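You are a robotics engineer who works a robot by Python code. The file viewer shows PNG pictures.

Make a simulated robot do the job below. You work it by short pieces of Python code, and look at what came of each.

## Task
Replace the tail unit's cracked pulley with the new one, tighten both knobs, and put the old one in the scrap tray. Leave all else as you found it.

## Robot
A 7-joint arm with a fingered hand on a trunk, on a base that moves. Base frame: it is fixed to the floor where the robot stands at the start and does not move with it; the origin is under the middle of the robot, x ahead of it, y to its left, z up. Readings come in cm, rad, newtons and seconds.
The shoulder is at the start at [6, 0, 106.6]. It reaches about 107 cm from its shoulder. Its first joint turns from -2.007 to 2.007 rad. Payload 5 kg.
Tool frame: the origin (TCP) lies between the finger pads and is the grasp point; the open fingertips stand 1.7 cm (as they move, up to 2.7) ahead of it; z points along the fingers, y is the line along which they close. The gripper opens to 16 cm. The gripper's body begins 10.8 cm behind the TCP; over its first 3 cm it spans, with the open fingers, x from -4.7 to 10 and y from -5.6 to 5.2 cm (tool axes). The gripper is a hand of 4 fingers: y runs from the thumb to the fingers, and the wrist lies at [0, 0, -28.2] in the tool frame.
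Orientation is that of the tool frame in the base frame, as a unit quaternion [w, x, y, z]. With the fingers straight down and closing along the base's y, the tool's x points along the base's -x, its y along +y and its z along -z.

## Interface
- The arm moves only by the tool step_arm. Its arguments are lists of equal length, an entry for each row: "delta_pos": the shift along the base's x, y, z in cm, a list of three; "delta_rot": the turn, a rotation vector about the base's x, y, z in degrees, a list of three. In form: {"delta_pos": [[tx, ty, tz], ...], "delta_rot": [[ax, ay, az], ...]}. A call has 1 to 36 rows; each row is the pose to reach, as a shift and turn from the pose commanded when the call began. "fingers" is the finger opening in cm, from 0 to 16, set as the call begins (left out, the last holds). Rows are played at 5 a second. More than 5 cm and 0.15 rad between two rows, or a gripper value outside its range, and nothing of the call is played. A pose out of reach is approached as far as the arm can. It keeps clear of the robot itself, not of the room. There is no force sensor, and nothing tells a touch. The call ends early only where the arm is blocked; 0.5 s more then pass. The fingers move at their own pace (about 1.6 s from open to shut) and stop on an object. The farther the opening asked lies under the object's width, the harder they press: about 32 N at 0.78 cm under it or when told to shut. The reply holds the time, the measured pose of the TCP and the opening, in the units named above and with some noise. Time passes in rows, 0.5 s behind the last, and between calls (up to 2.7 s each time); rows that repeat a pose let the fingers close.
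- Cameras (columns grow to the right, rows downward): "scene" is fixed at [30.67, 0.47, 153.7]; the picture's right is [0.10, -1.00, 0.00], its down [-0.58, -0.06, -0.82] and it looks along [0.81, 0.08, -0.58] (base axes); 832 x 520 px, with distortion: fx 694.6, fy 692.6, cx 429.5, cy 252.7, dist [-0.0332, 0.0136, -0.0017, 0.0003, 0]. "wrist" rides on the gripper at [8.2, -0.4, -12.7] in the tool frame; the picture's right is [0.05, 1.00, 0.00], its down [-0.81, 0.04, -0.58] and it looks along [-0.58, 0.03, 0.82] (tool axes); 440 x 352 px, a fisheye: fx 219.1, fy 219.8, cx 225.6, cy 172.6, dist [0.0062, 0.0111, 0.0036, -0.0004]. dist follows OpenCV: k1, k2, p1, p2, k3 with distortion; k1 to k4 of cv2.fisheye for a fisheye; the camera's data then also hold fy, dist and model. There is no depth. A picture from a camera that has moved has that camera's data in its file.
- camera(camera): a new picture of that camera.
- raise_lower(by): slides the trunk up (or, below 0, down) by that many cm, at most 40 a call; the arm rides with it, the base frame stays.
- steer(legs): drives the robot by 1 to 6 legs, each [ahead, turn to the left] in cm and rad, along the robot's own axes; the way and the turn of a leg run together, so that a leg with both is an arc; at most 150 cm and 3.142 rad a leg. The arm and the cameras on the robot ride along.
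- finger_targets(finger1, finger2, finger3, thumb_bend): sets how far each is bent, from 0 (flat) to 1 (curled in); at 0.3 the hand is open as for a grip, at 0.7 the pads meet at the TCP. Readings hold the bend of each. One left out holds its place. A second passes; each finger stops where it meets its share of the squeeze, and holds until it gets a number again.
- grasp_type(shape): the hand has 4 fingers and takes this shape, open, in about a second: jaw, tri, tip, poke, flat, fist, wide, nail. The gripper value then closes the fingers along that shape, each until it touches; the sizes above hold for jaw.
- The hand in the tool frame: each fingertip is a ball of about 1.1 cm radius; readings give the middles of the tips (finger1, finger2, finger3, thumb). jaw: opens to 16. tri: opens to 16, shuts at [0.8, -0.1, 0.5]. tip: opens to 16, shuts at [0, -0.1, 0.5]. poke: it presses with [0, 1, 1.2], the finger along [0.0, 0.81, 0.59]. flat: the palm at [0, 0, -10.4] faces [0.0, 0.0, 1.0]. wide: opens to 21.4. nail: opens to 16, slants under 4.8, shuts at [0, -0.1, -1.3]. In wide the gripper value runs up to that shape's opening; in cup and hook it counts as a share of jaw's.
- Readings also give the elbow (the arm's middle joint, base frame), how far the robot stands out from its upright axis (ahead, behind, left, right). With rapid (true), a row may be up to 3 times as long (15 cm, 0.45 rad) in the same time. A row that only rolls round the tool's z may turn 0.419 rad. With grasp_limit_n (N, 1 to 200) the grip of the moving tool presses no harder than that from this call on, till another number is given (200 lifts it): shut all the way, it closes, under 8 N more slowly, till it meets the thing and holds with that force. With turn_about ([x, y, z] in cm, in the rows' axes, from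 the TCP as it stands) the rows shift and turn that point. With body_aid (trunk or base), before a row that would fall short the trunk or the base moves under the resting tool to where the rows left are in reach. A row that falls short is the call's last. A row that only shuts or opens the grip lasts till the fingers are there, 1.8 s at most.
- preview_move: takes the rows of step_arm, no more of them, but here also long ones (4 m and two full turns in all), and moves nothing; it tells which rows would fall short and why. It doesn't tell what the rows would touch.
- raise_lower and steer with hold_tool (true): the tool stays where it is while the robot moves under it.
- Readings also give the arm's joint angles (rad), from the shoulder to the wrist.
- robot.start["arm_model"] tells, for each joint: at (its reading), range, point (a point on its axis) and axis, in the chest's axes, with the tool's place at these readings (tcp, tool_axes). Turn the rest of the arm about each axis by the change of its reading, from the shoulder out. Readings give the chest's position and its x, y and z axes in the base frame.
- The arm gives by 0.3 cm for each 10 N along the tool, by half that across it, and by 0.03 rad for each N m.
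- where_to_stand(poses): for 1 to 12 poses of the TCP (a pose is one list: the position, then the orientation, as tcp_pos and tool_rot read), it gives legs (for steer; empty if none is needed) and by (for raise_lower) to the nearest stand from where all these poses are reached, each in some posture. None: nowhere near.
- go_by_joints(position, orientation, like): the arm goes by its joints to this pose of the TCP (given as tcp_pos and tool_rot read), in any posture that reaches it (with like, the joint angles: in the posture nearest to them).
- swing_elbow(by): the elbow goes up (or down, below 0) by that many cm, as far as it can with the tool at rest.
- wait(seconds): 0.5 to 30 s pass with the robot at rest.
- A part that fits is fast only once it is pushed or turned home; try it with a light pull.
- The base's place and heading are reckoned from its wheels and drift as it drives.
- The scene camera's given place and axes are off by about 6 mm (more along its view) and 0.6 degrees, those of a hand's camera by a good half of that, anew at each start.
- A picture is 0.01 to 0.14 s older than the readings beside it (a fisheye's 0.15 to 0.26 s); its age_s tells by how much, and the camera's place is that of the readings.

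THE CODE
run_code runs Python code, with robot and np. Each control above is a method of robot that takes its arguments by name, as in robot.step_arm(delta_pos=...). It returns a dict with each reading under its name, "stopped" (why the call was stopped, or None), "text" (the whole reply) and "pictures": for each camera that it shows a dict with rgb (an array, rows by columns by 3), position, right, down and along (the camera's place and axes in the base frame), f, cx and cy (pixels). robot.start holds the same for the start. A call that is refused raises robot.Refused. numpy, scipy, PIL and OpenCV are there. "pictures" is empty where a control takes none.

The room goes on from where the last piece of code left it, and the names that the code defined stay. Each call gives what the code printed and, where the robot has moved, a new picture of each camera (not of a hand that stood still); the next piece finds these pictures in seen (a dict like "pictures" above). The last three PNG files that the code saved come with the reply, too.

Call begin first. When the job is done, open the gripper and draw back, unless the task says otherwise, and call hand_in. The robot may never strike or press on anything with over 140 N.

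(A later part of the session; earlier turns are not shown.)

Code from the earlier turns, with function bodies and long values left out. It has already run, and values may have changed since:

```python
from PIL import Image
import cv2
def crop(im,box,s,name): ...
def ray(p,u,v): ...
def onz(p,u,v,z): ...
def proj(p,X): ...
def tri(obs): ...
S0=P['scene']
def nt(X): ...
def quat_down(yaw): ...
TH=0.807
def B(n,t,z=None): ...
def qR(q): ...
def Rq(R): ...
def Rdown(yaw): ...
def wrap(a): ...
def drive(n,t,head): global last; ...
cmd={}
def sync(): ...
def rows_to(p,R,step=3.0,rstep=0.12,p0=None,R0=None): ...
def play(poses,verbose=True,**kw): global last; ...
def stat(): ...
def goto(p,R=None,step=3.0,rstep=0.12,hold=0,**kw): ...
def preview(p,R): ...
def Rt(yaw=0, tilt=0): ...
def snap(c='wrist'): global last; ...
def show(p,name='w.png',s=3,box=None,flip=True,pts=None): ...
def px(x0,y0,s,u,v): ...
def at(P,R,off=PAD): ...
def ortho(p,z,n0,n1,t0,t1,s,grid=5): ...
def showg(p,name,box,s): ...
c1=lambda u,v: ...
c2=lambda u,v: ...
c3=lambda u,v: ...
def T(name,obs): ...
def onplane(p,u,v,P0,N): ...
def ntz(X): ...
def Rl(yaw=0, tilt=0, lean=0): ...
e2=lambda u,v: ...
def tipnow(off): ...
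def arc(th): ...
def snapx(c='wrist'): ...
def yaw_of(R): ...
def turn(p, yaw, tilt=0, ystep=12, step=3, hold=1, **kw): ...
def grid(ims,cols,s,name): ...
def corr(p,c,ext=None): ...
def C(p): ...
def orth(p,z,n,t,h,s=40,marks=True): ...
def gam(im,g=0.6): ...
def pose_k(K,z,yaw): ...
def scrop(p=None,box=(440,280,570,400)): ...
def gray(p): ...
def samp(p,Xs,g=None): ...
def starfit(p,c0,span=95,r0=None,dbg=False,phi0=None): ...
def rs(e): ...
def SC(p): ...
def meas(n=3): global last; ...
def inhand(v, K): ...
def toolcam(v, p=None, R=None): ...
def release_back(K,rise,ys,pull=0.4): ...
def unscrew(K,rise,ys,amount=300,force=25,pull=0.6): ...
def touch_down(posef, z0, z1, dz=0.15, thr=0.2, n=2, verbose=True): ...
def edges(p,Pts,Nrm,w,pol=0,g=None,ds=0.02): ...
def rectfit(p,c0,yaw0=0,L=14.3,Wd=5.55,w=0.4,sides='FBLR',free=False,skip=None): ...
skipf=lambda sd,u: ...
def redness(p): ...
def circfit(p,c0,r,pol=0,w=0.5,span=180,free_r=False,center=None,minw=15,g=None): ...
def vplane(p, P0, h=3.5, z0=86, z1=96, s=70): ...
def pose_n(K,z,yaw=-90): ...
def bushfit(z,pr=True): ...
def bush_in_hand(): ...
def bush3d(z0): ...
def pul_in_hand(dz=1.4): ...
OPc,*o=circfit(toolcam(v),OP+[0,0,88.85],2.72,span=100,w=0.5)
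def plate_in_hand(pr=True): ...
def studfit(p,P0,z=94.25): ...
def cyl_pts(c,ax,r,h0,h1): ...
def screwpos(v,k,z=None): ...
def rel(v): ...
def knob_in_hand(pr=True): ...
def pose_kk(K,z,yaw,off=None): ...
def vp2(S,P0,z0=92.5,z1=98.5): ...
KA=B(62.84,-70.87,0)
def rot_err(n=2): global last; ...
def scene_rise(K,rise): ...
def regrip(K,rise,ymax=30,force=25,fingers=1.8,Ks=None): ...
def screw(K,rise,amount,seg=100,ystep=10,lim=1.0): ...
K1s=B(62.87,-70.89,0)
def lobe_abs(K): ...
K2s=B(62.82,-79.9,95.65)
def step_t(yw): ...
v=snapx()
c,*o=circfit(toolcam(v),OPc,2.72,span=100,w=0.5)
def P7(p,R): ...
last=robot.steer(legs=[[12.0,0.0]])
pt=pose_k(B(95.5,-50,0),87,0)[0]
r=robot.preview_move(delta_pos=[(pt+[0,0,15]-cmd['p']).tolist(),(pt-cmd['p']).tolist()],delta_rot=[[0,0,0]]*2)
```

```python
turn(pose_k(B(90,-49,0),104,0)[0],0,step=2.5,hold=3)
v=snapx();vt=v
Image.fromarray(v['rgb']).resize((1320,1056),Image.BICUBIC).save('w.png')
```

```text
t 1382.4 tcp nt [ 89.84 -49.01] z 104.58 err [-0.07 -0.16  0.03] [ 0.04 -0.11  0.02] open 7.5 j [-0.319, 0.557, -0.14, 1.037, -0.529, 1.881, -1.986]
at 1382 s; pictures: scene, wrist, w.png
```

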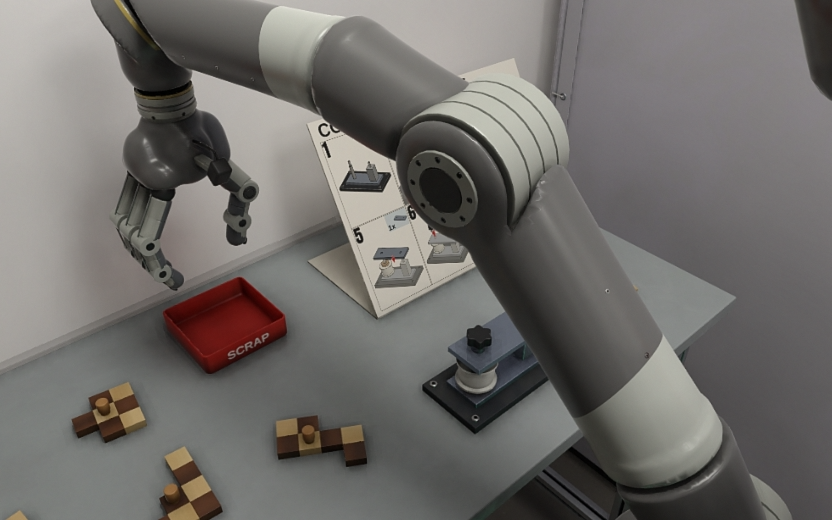

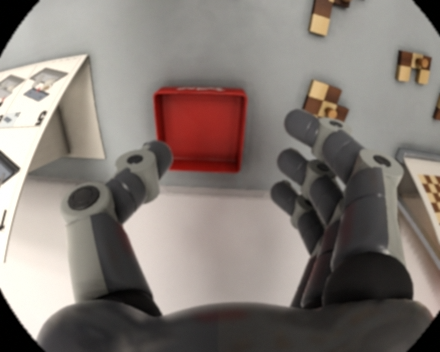

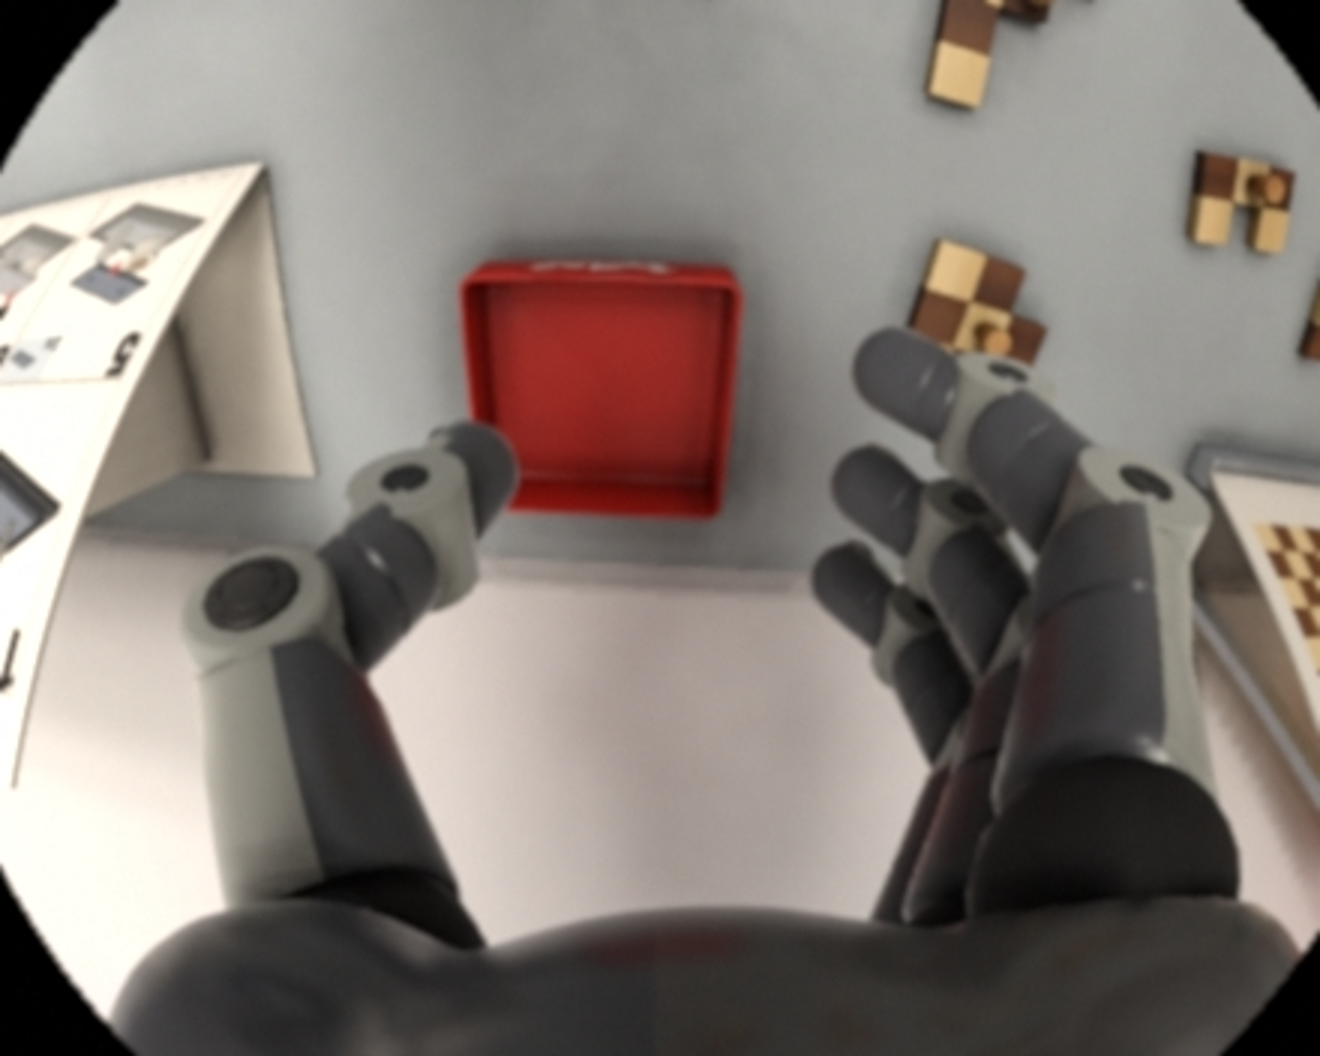

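```python
p=toolcam(vt)
def P(u,v,z): return ntz(onz(p,(u+.5)/3-.5,(v+.5)/3-.5,z))
for z in (87.3,87.85,88.3):
    print(z,'rim outer: near mid',P(600,274,z),'far mid',P(600,515,z),'left',P(461,330,z),'right',P(741,330,z),'right2',P(728,480,z))
print('floor inner: left',P(492,360,85.1),'right',P(716,360,85.1),'far',P(600,478,85.1),'near bottom outer',P(600,260,84.85))
print('wall',P(600,572,84.85), 'card',P(263,165,84.85),P(316,476,84.85))
c,yw,L,Wd,res=rectfit(p,B(94,-52,87.85),0,L=12.7,Wd=12.7,w=0.8,sides='BLR',free=True);print(ntz(c),yw,L,Wd,res)
S=snap('scene')
Image.fromarray(cv2.resize(gam(scrop(S,(150,265,300,385))),None,fx=7,fy=7,interpolation=cv2.INTER_CUBIC)).save('s.png')
```

```text
87.3 rim outer: near mid [ 89.41 -52.48  87.3 ] far mid [102.92 -52.56  87.3 ] left [ 92.21 -59.38  87.3 ] right [ 91.88 -45.74  87.3 ] right2 [100.32 -45.63  87.3 ]
87.85 rim outer: near mid [ 89.27 -52.43  87.85] far mid [102.54 -52.51  87.85] left [ 92.02 -59.2   87.85] right [ 91.7  -45.81  87.85] right2 [ 99.99 -45.7   87.85]
88.3 rim outer: near mid [ 89.16 -52.38  88.3 ] far mid [102.23 -52.46  88.3 ] left [ 91.87 -59.05  88.3 ] right [ 91.55 -45.86  88.3 ] right2 [ 99.71 -45.76  88.3 ]
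floor inner: left [ 94.68 -58.51  85.1 ] right [ 94.35 -46.62  85.1 ] far [101.86 -52.74  85.1 ] near bottom outer [ 89.29 -52.73  84.85]
wall [109.1  -52.9   84.85] card [ 83.15 -70.91  84.85] [102.42 -71.28  84.85]
[ 93.98 -52.49  87.85] -0.03507229863831672 13.054565083963261 12.699994499888914 0.046650795406799395
at 1382 s; pictures: s.png
```

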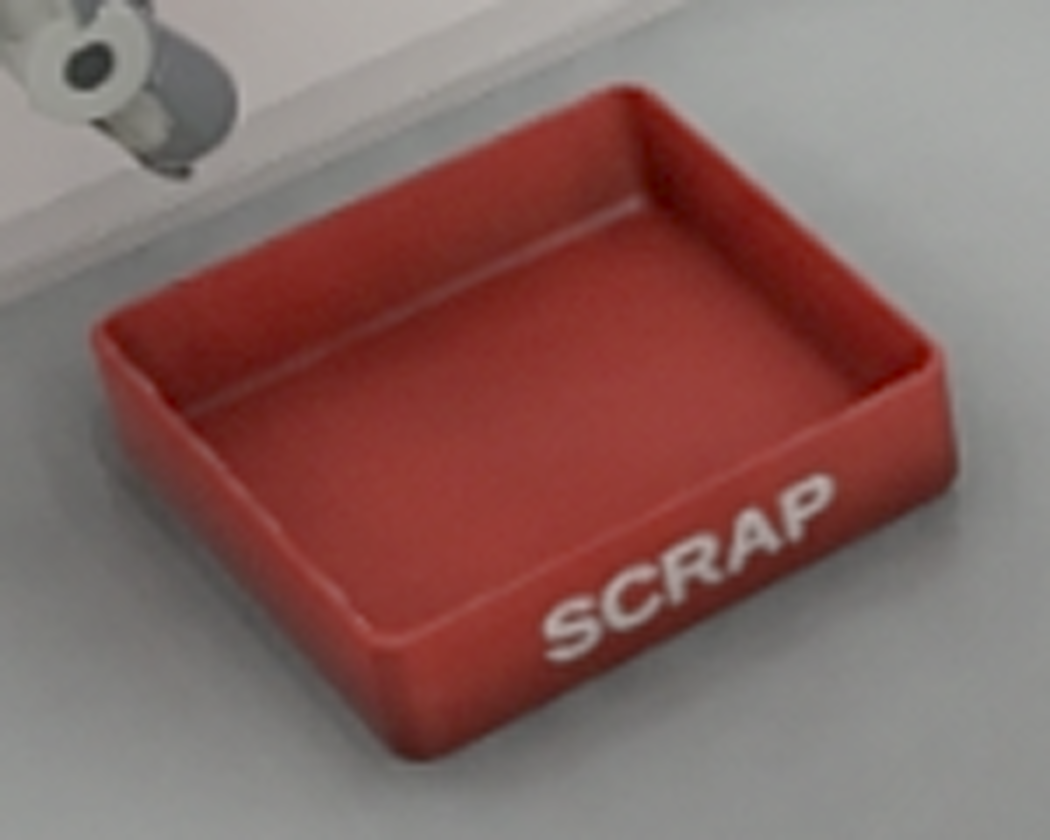

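```python
TR=B(95.8,-52.55,0)
turn(pose_k(B(58,-30.3,0),102,0)[0],0,step=3,hold=1)
goto(pose_k(B(58,-30.3,0),93,0)[0],step=2,hold=2)
for i in range(2):
    v=snapx();c,*o=circfit(toolcam(v),B(58,-30.3,88.85),2.72,span=100,w=0.9);print(ntz(c),np.round(o,2))
OPn=c
Image.fromarray(v['rgb']).resize((880,704)).save('w.png')
```

```text
t 1385.6 tcp nt [ 57.71 -30.36] z 102.51 err [-0.13 -0.29 -0.04] [ 0.09 -0.21 -0.08] open 7.5 j [-0.733, 0.031, 0.122, 1.806, -0.464, 1.552, -1.183]
t 1387.0 tcp nt [ 57.7  -30.36] z 93.70 err [-0.13 -0.3   0.15] [ 0.04 -0.11 -0.08] open 7.5 j [-0.726, 0.096, 0.133, 1.969, -0.372, 1.269, -1.072]
[ 58.21 -30.    88.85] [2.72 0.02 1.  ]
[ 58.21 -30.    88.85] [2.72 0.02 1.  ]
at 1387 s; pictures: scene, wrist, w.png
```

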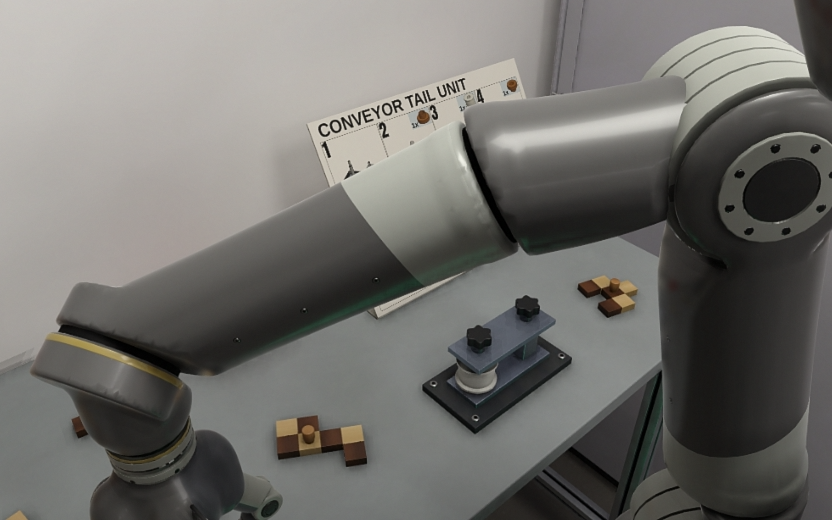

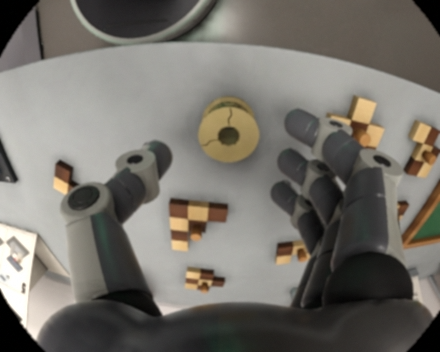

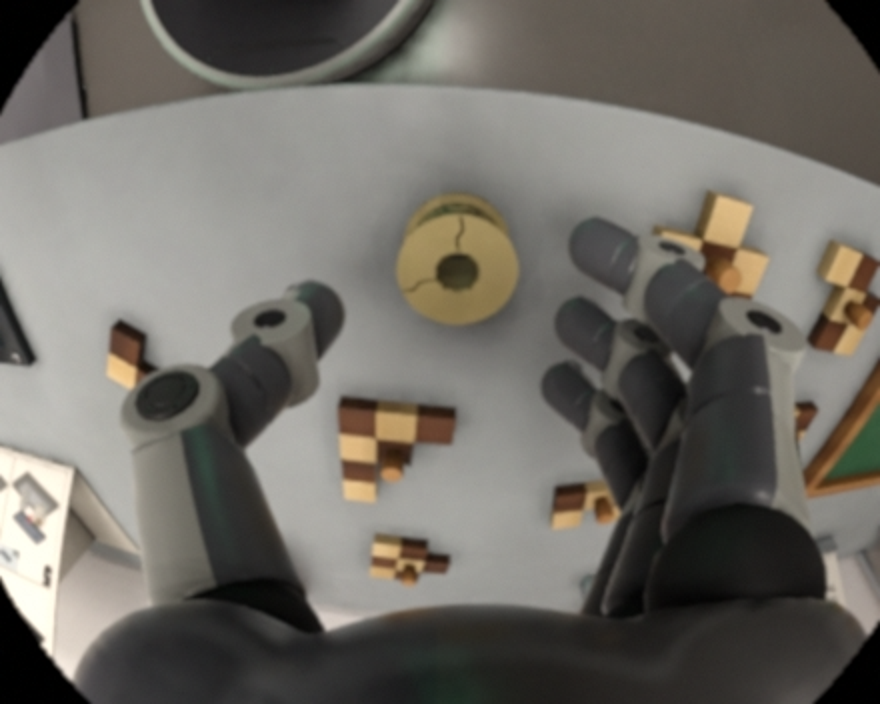

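```python
OQ=B(58.18,-30.02,0)
goto(pose_k(OQ,90.5,0)[0],step=1,hold=0,verbose=False)
goto(pose_k(OQ,86.8,0)[0],step=1,hold=2)
print(meas(3))
v=pul_in_hand(1.45)
Image.fromarray(v['rgb']).resize((880,704)).save('w.png')
```

```text
t 1389.4 tcp nt [ 57.91 -30.01] z 87.44 err [-0.16 -0.22  0.09] [ 0.04 -0.11 -0.08] open 7.5 j [-0.787, 0.178, 0.073, 2.04, -0.312, 1.08, -1.004]
[-0.26 -0.03  0.1 ]
pulley [ 58.19 -30.15  88.8 ] tool [-0.01 -0.18 -1.45] [2.72 0.02 1.  ]
at 1390 s; pictures: scene, wrist, w.png
```

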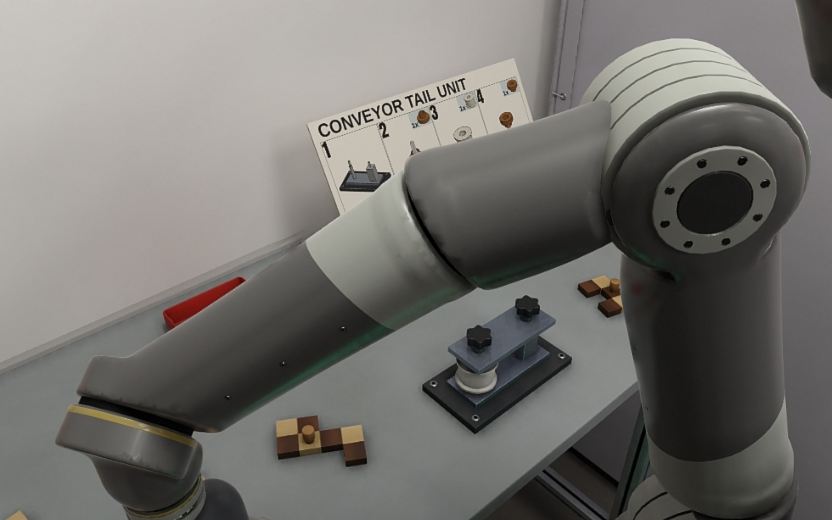

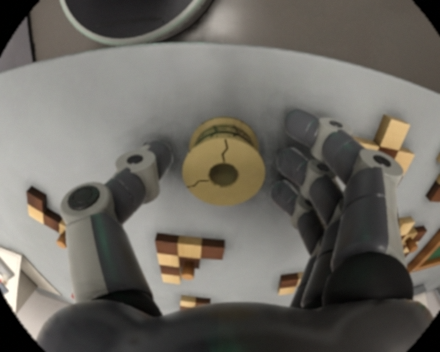

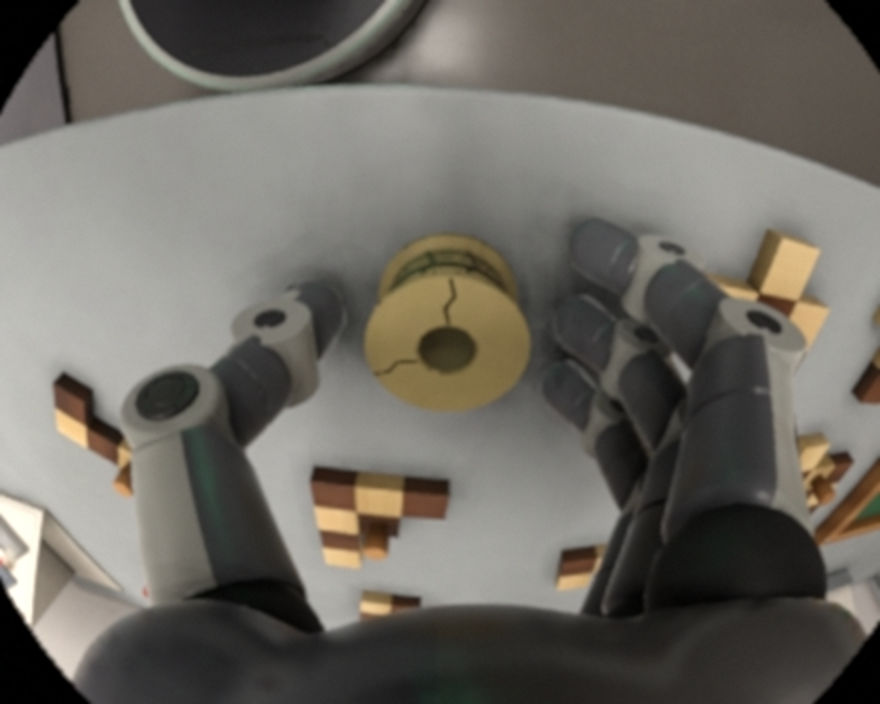

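```python
OQ=B(58.18,-30.08,0)
goto(pose_k(OQ,86.72,0)[0],hold=0,verbose=False)
goto(cmd['p'],fingers=0,grasp_limit_n=12,hold=10)
print(last['fingertips'])
v=pul_in_hand(1.5)
goto(pose_k(OQ,89.5,0)[0],step=0.7,hold=3)
print(last['fingertips'])
v=pul_in_hand(1.5)
Image.fromarray(v['rgb']).resize((880,704)).save('w.png')
```

```text
t 1394.4 tcp nt [ 58.07 -30.04] z 87.33 err [-0.07 -0.09  0.06] [ 0.04 -0.11 -0.08] open 2.82 j [-0.785, 0.18, 0.073, 2.042, -0.311, 1.075, -1.005]
[[3.01, 0.82, 0.51], [0.02, 3.13, 0.69], [-2.98, 1.17, 0.64], [-0.01, -3.29, 0.41]]
pulley [ 58.19 -30.04  88.77] tool [-0.01 -0.01 -1.5 ] [2.72 0.02 1.  ]
t 1395.9 tcp nt [ 58.07 -29.96] z 90.08 err [-0.12 -0.03  0.03] [ 0.04 -0.11 -0.08] open 2.77 j [-0.784, 0.143, 0.077, 2.011, -0.333, 1.159, -1.033]
[[3.04, 0.71, 0.58], [0.02, 3.13, 0.69], [-2.98, 1.17, 0.64], [0.03, -3.2, 0.43]]
pulley [ 58.18 -30.    91.55] tool [-0.    0.03 -1.5 ] [2.72 0.02 1.  ]
at 1396 s; pictures: scene, wrist, w.png
```

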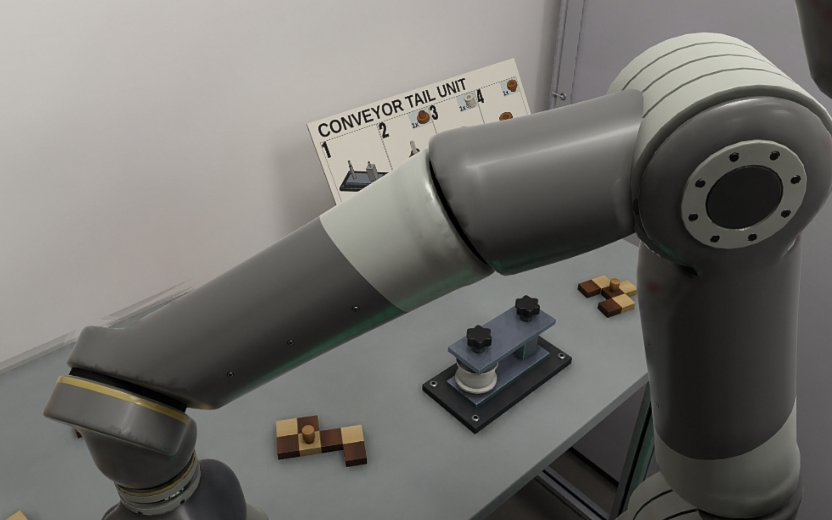

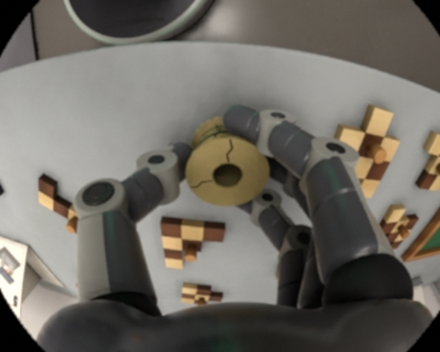

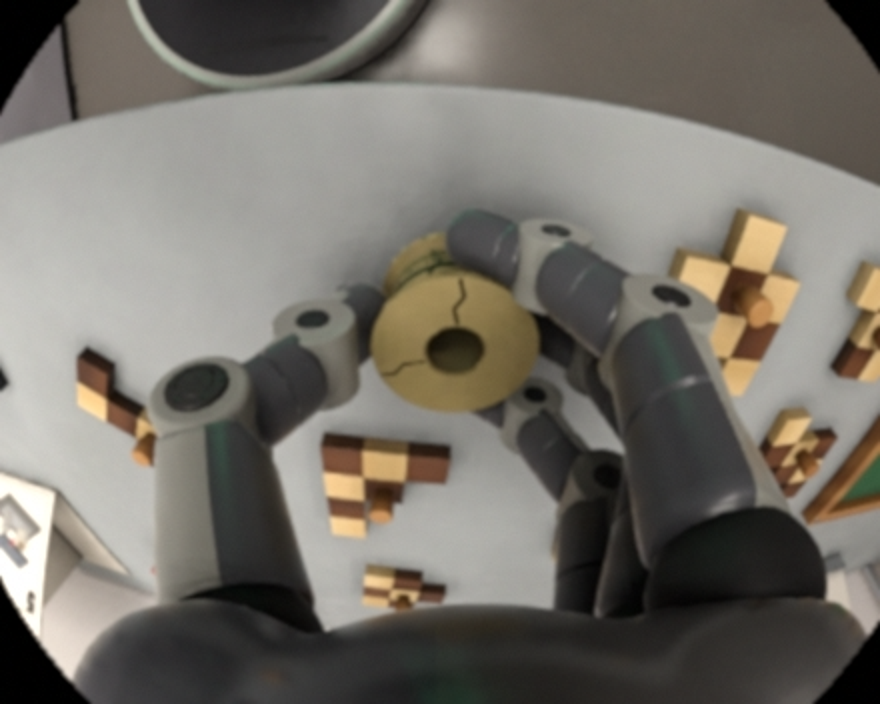

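```python
goto(pose_k(OQ,94.5,0)[0],step=1.2,hold=0,verbose=False)
goto(pose_k(TR,94.5,0)[0],step=1.6,hold=2)
v=pul_in_hand(1.5);print(last['fingertips'])
goto(pose_k(TR,91.0,0)[0],step=1.0,hold=2)
v=pul_in_hand(1.5);vt=v
Image.fromarray(v['rgb']).resize((1320,1056),Image.BICUBIC).save('w.png')
```

```text
t 1403.6 tcp nt [ 95.68 -52.53] z 95.10 err [-0.06 -0.11  0.05] [ 0.04 -0.11 -0.08] open 2.72 j [-0.239, 0.731, -0.134, 0.986, -0.435, 1.714, -1.983]
pulley [ 95.81 -52.47  96.55] tool [-0.01  0.03 -1.5 ] [2.72 0.02 1.  ]
[[2.98, 0.7, 0.62], [-0.04, 3.29, 0.6], [-3.05, 1.17, 0.67], [0.03, -3.2, 0.43]]
t 1404.9 tcp nt [ 95.74 -52.41] z 91.70 err [-0.1   0.02  0.15] [ 0.04 -0.11 -0.08] open 2.73 j [-0.236, 0.742, -0.122, 1.056, -0.394, 1.607, -1.937]
pulley [ 95.84 -52.48  93.05] tool [-0.04  0.02 -1.5 ] [2.72 0.02 1.  ]
at 1405 s; pictures: scene, wrist, w.png
```

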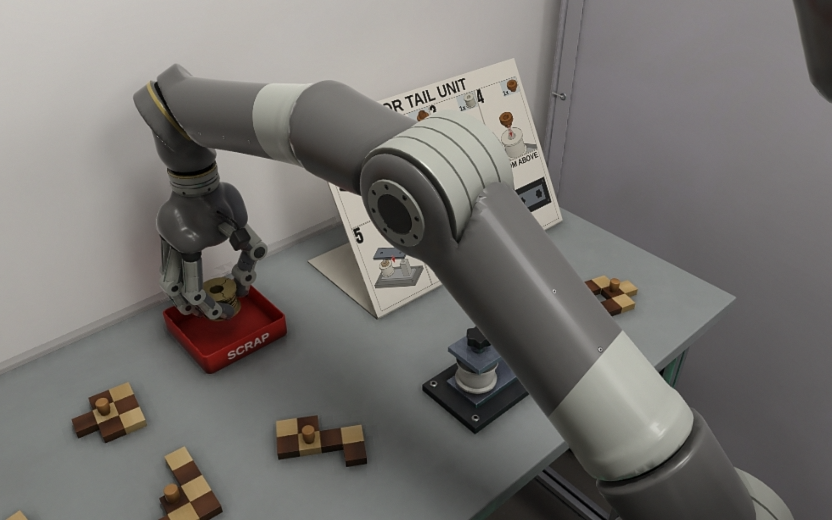

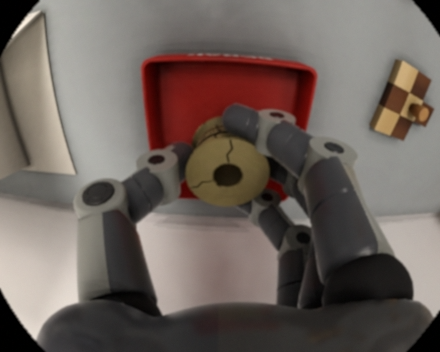

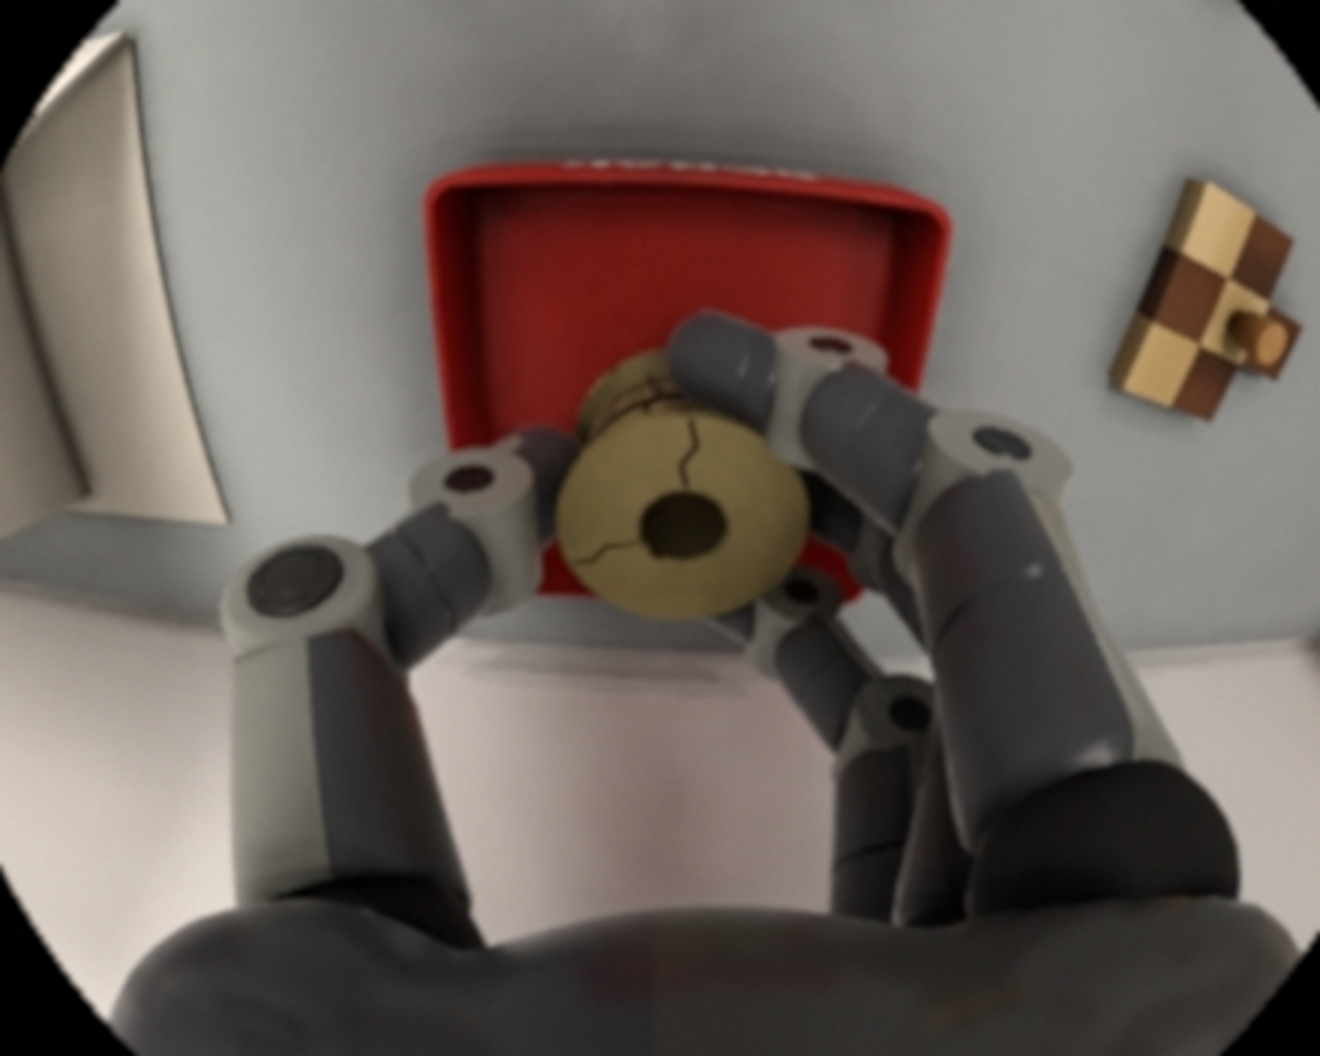

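```python
p=toolcam(vt)
print('left',P(431,280,87.85),'right',P(940,280,87.85),'near',P(690,180,87.85),'far',P(560,596,87.85))
TR=B(95.8,-52.55,0)
goto(pose_k(TR,88.5,0)[0],step=0.8,hold=0,verbose=False)
zc=touch_down(lambda z:pose_k(TR,z,0)[0],87.7,86.6,dz=0.15,thr=0.15)
v=pul_in_hand(1.5);print(last['fingertips'])
S=snap('scene')
Image.fromarray(cv2.resize(gam(scrop(S,(150,250,300,385))),None,fx=7,fy=7,interpolation=cv2.INTER_CUBIC)).save('s.png')
```

```text
left [ 91.94 -59.21  87.85] right [ 91.25 -45.76  87.85] near [ 89.33 -52.55  87.85] far [102.66 -56.18  87.85]
contact: cmd 86.95 stop 87.12 e0 0.13 [-0.2  -0.13  0.3 ] [(87.55, np.float64(-0.1)), (87.4, np.float64(-0.01)), (87.25, np.float64(-0.11)), (87.1, np.float64(0.02)), (86.95, np.float64(0.17))]
pulley [ 95.88 -52.5   89.  ] tool [-0.08 -0.   -1.5 ] [2.72 0.02 1.  ]
[[3.02, 0.66, 0.48], [-0.04, 3.29, 0.6], [-3.05, 1.17, 0.67], [0.0, -3.27, 0.29]]
at 1414 s; pictures: scene, wrist, s.png
```

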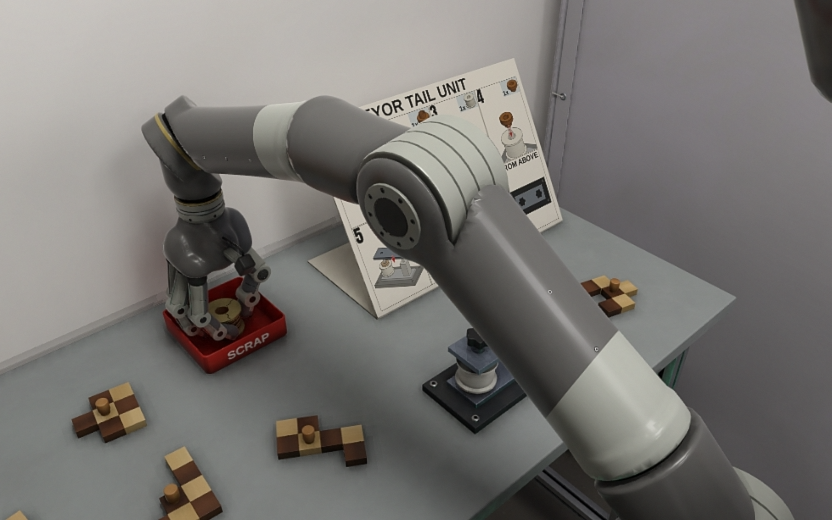

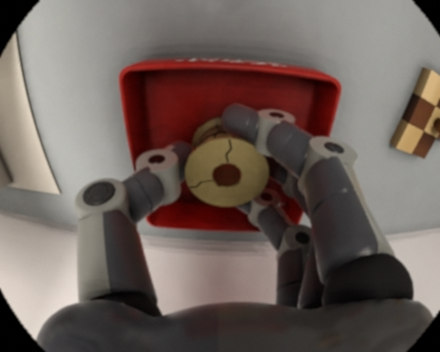

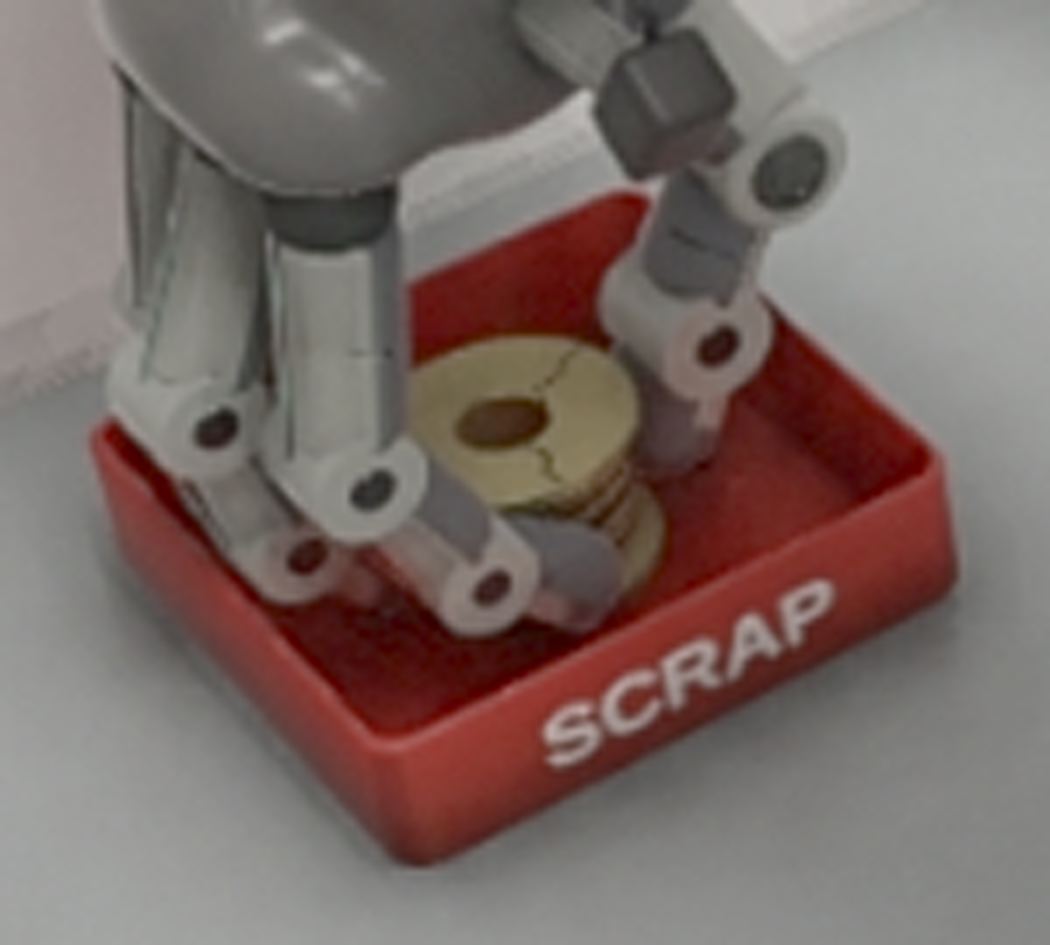

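```python
goto(pose_k(TR,87.12,0)[0],hold=0,verbose=False)
goto(cmd['p'],fingers=5.0,hold=5);print(last['fingertips'])
goto(pose_k(TR,87.7,0)[0],hold=1,verbose=False)
goto(cmd['p'],fingers=6.3,hold=4);print(last['fingertips'])
v=pul_in_hand(0.9)
S=snap('scene')
Image.fromarray(cv2.resize(gam(scrop(S,(150,250,300,385))),None,fx=7,fy=7,interpolation=cv2.INTER_CUBIC)).save('s.png')
```

```text
t 1416.4 tcp nt [ 95.62 -52.52] z 87.75 err [-0.11 -0.14  0.08] [ 0.04 -0.11 -0.08] open 5.02 j [-0.23, 0.761, -0.11, 1.117, -0.358, 1.499, -1.894]
[[3.0, 3.58, 0.66], [0.03, 3.56, 0.64], [-3.02, 3.57, 0.56], [-0.03, -3.67, 0.35]]
t 1418.9 tcp nt [ 95.66 -52.5 ] z 88.31 err [-0.09 -0.1   0.06] [ 0.04 -0.11 -0.08] open 6.32 j [-0.23, 0.757, -0.112, 1.112, -0.365, 1.513, -1.899]
[[2.99, 4.09, 0.61], [0.02, 4.23, 0.58], [-3.02, 4.12, 0.56], [0.09, -4.55, 0.41]]
pulley [ 95.89 -52.7   89.15] tool [-0.09 -0.2  -0.9 ] [2.72 0.   1.  ]
at 1419 s; pictures: scene, wrist, s.png
```

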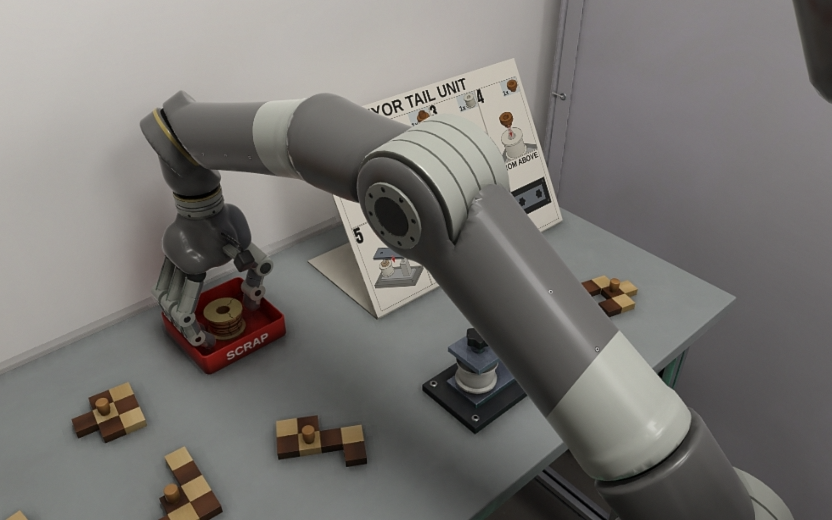

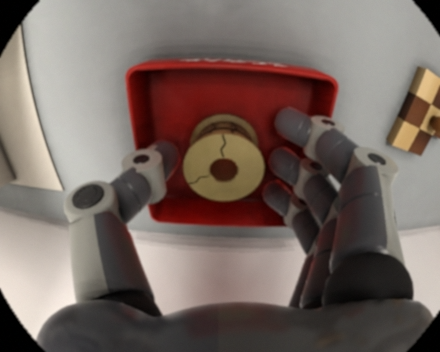

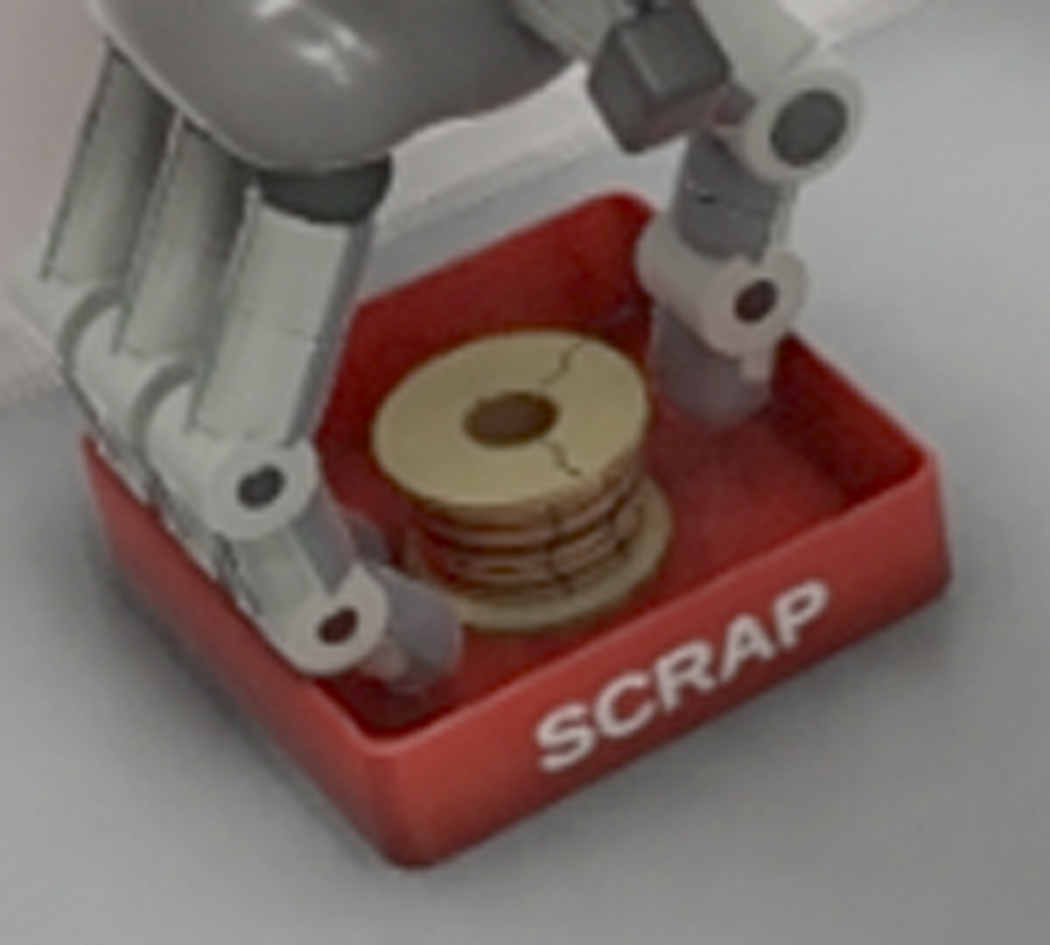

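```python
goto(pose_k(TR,91.5,0)[0],step=0.7,hold=0,verbose=False)
goto(pose_k(TR,100,0)[0],step=2,hold=0,verbose=False)
goto(pose_k(B(86,-50,0),106,0)[0],step=2.5,hold=2,fingers=12)
v1=snapx()
goto(pose_k(B(68,-45,0),112,0)[0],step=3,hold=2)
v2=snapx()
Image.fromarray(np.hstack([cv2.resize(q['rgb'],None,fx=2,fy=2,interpolation=cv2.INTER_CUBIC) for q in (v1,v2)])).save('w.png')
```

```text
t 1423.7 tcp nt [ 85.86 -50.05] z 106.66 err [-0.02 -0.17  0.11] [ 0.09 -0.21 -0.08] open 11.94 j [-0.339, 0.428, -0.154, 1.185, -0.525, 1.852, -1.976]
t 1425.9 tcp nt [ 67.87 -44.95] z 112.76 err [-0.09 -0.09  0.21] [ 0.04 -0.11 -0.08] open 11.94 j [-0.497, 0.003, -0.054, 1.581, -0.607, 1.887, -1.745]
at 1426 s; pictures: scene, wrist, w.png
```

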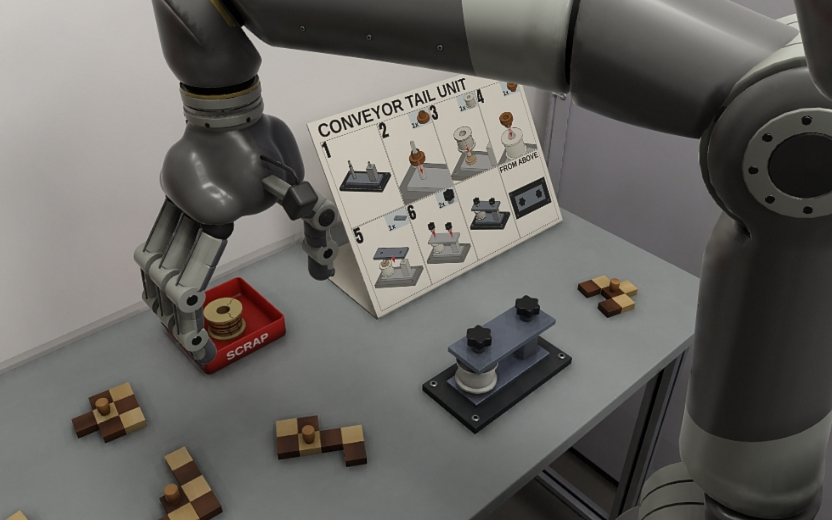

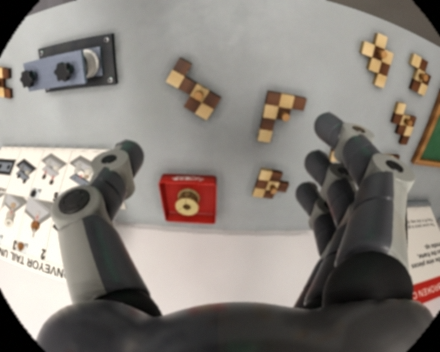

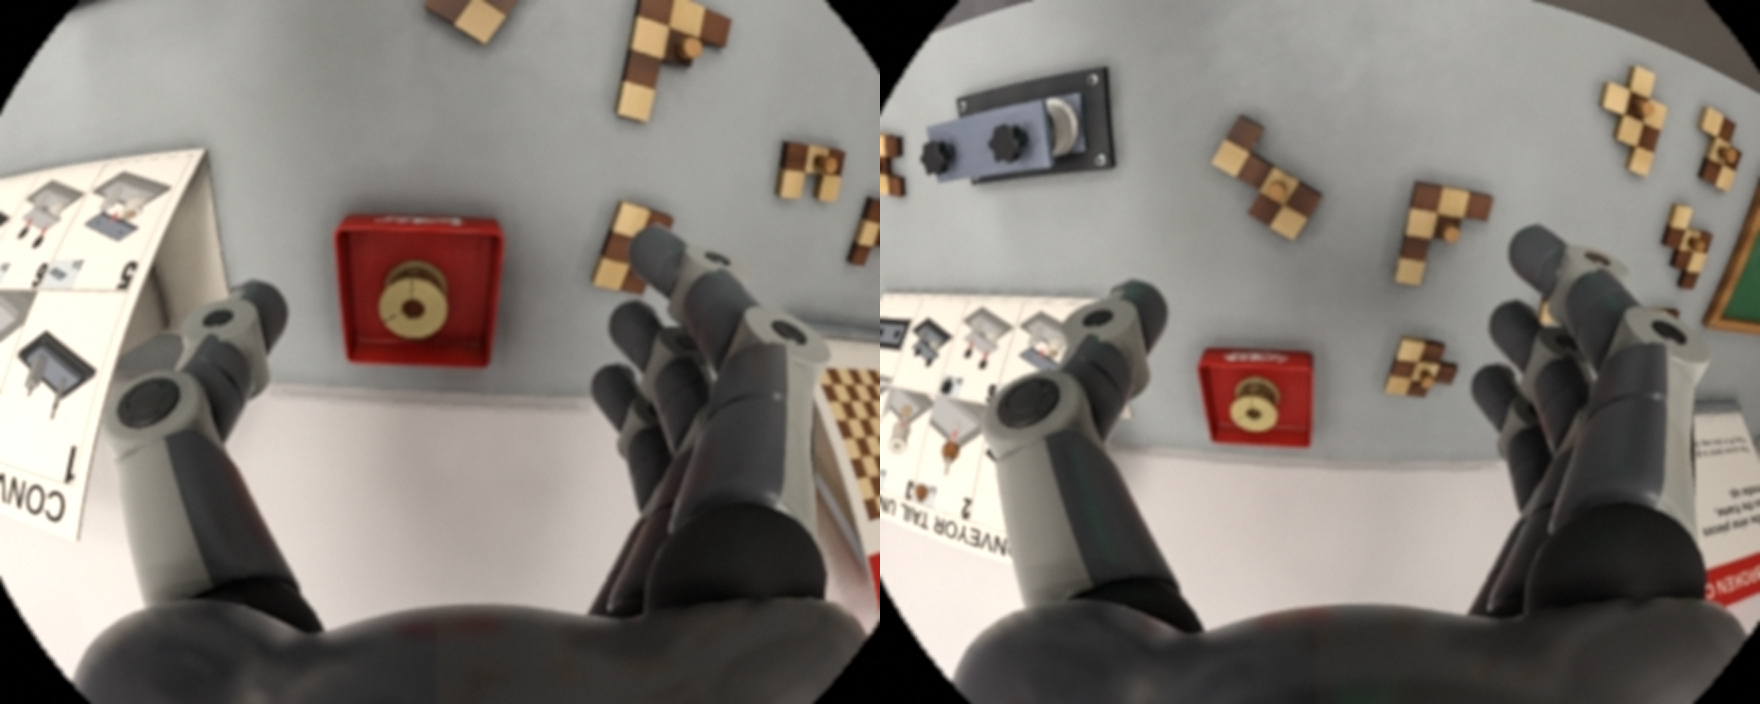

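```python
last=robot.steer(legs=[[-12.0,0.0]]);print(last['stopped'],last['robot x, y, heading'])
sync();stat()
turn(pose_k(B(52,-88,0),114,0)[0],0,step=3,hold=2,fingers=16)
S=snap('scene')
print('K2',np.round(scene_rise(K2s,0.0),2), 'K1',np.round(scene_rise(K1s,0.0),2))
Image.fromarray(np.vstack([S0['rgb'],S['rgb']])).save('cmp.png')
Image.fromarray(np.hstack([cv2.resize(gam(scrop(q,(415,285,580,440))),None,fx=5,fy=5,interpolation=cv2.INTER_CUBIC) for q in (S0,S)])).save('s.png')
```

```text
None [52.67, -36.26, 0.794]
t 1427.5 tcp nt [ 55.58 -44.82] z 112.73 err [0. 0. 0.] [0. 0. 0.] open 11.94 j [-0.497, 0.003, -0.054, 1.581, -0.607, 1.887, -1.745]
t 1431.2 tcp nt [ 51.94 -88.09] z 114.55 err [ 0.06 -0.14  0.  ] [ 0.04 -0.11 -0.08] open 15.98 j [-0.021, 0.021, -0.628, 1.518, -0.625, 1.957, -2.831]
K2 [-0.02 20.36  0.02] K1 [-0.01 18.81  0.02]
at 1431 s; pictures: scene, wrist, cmp.png, s.png
```

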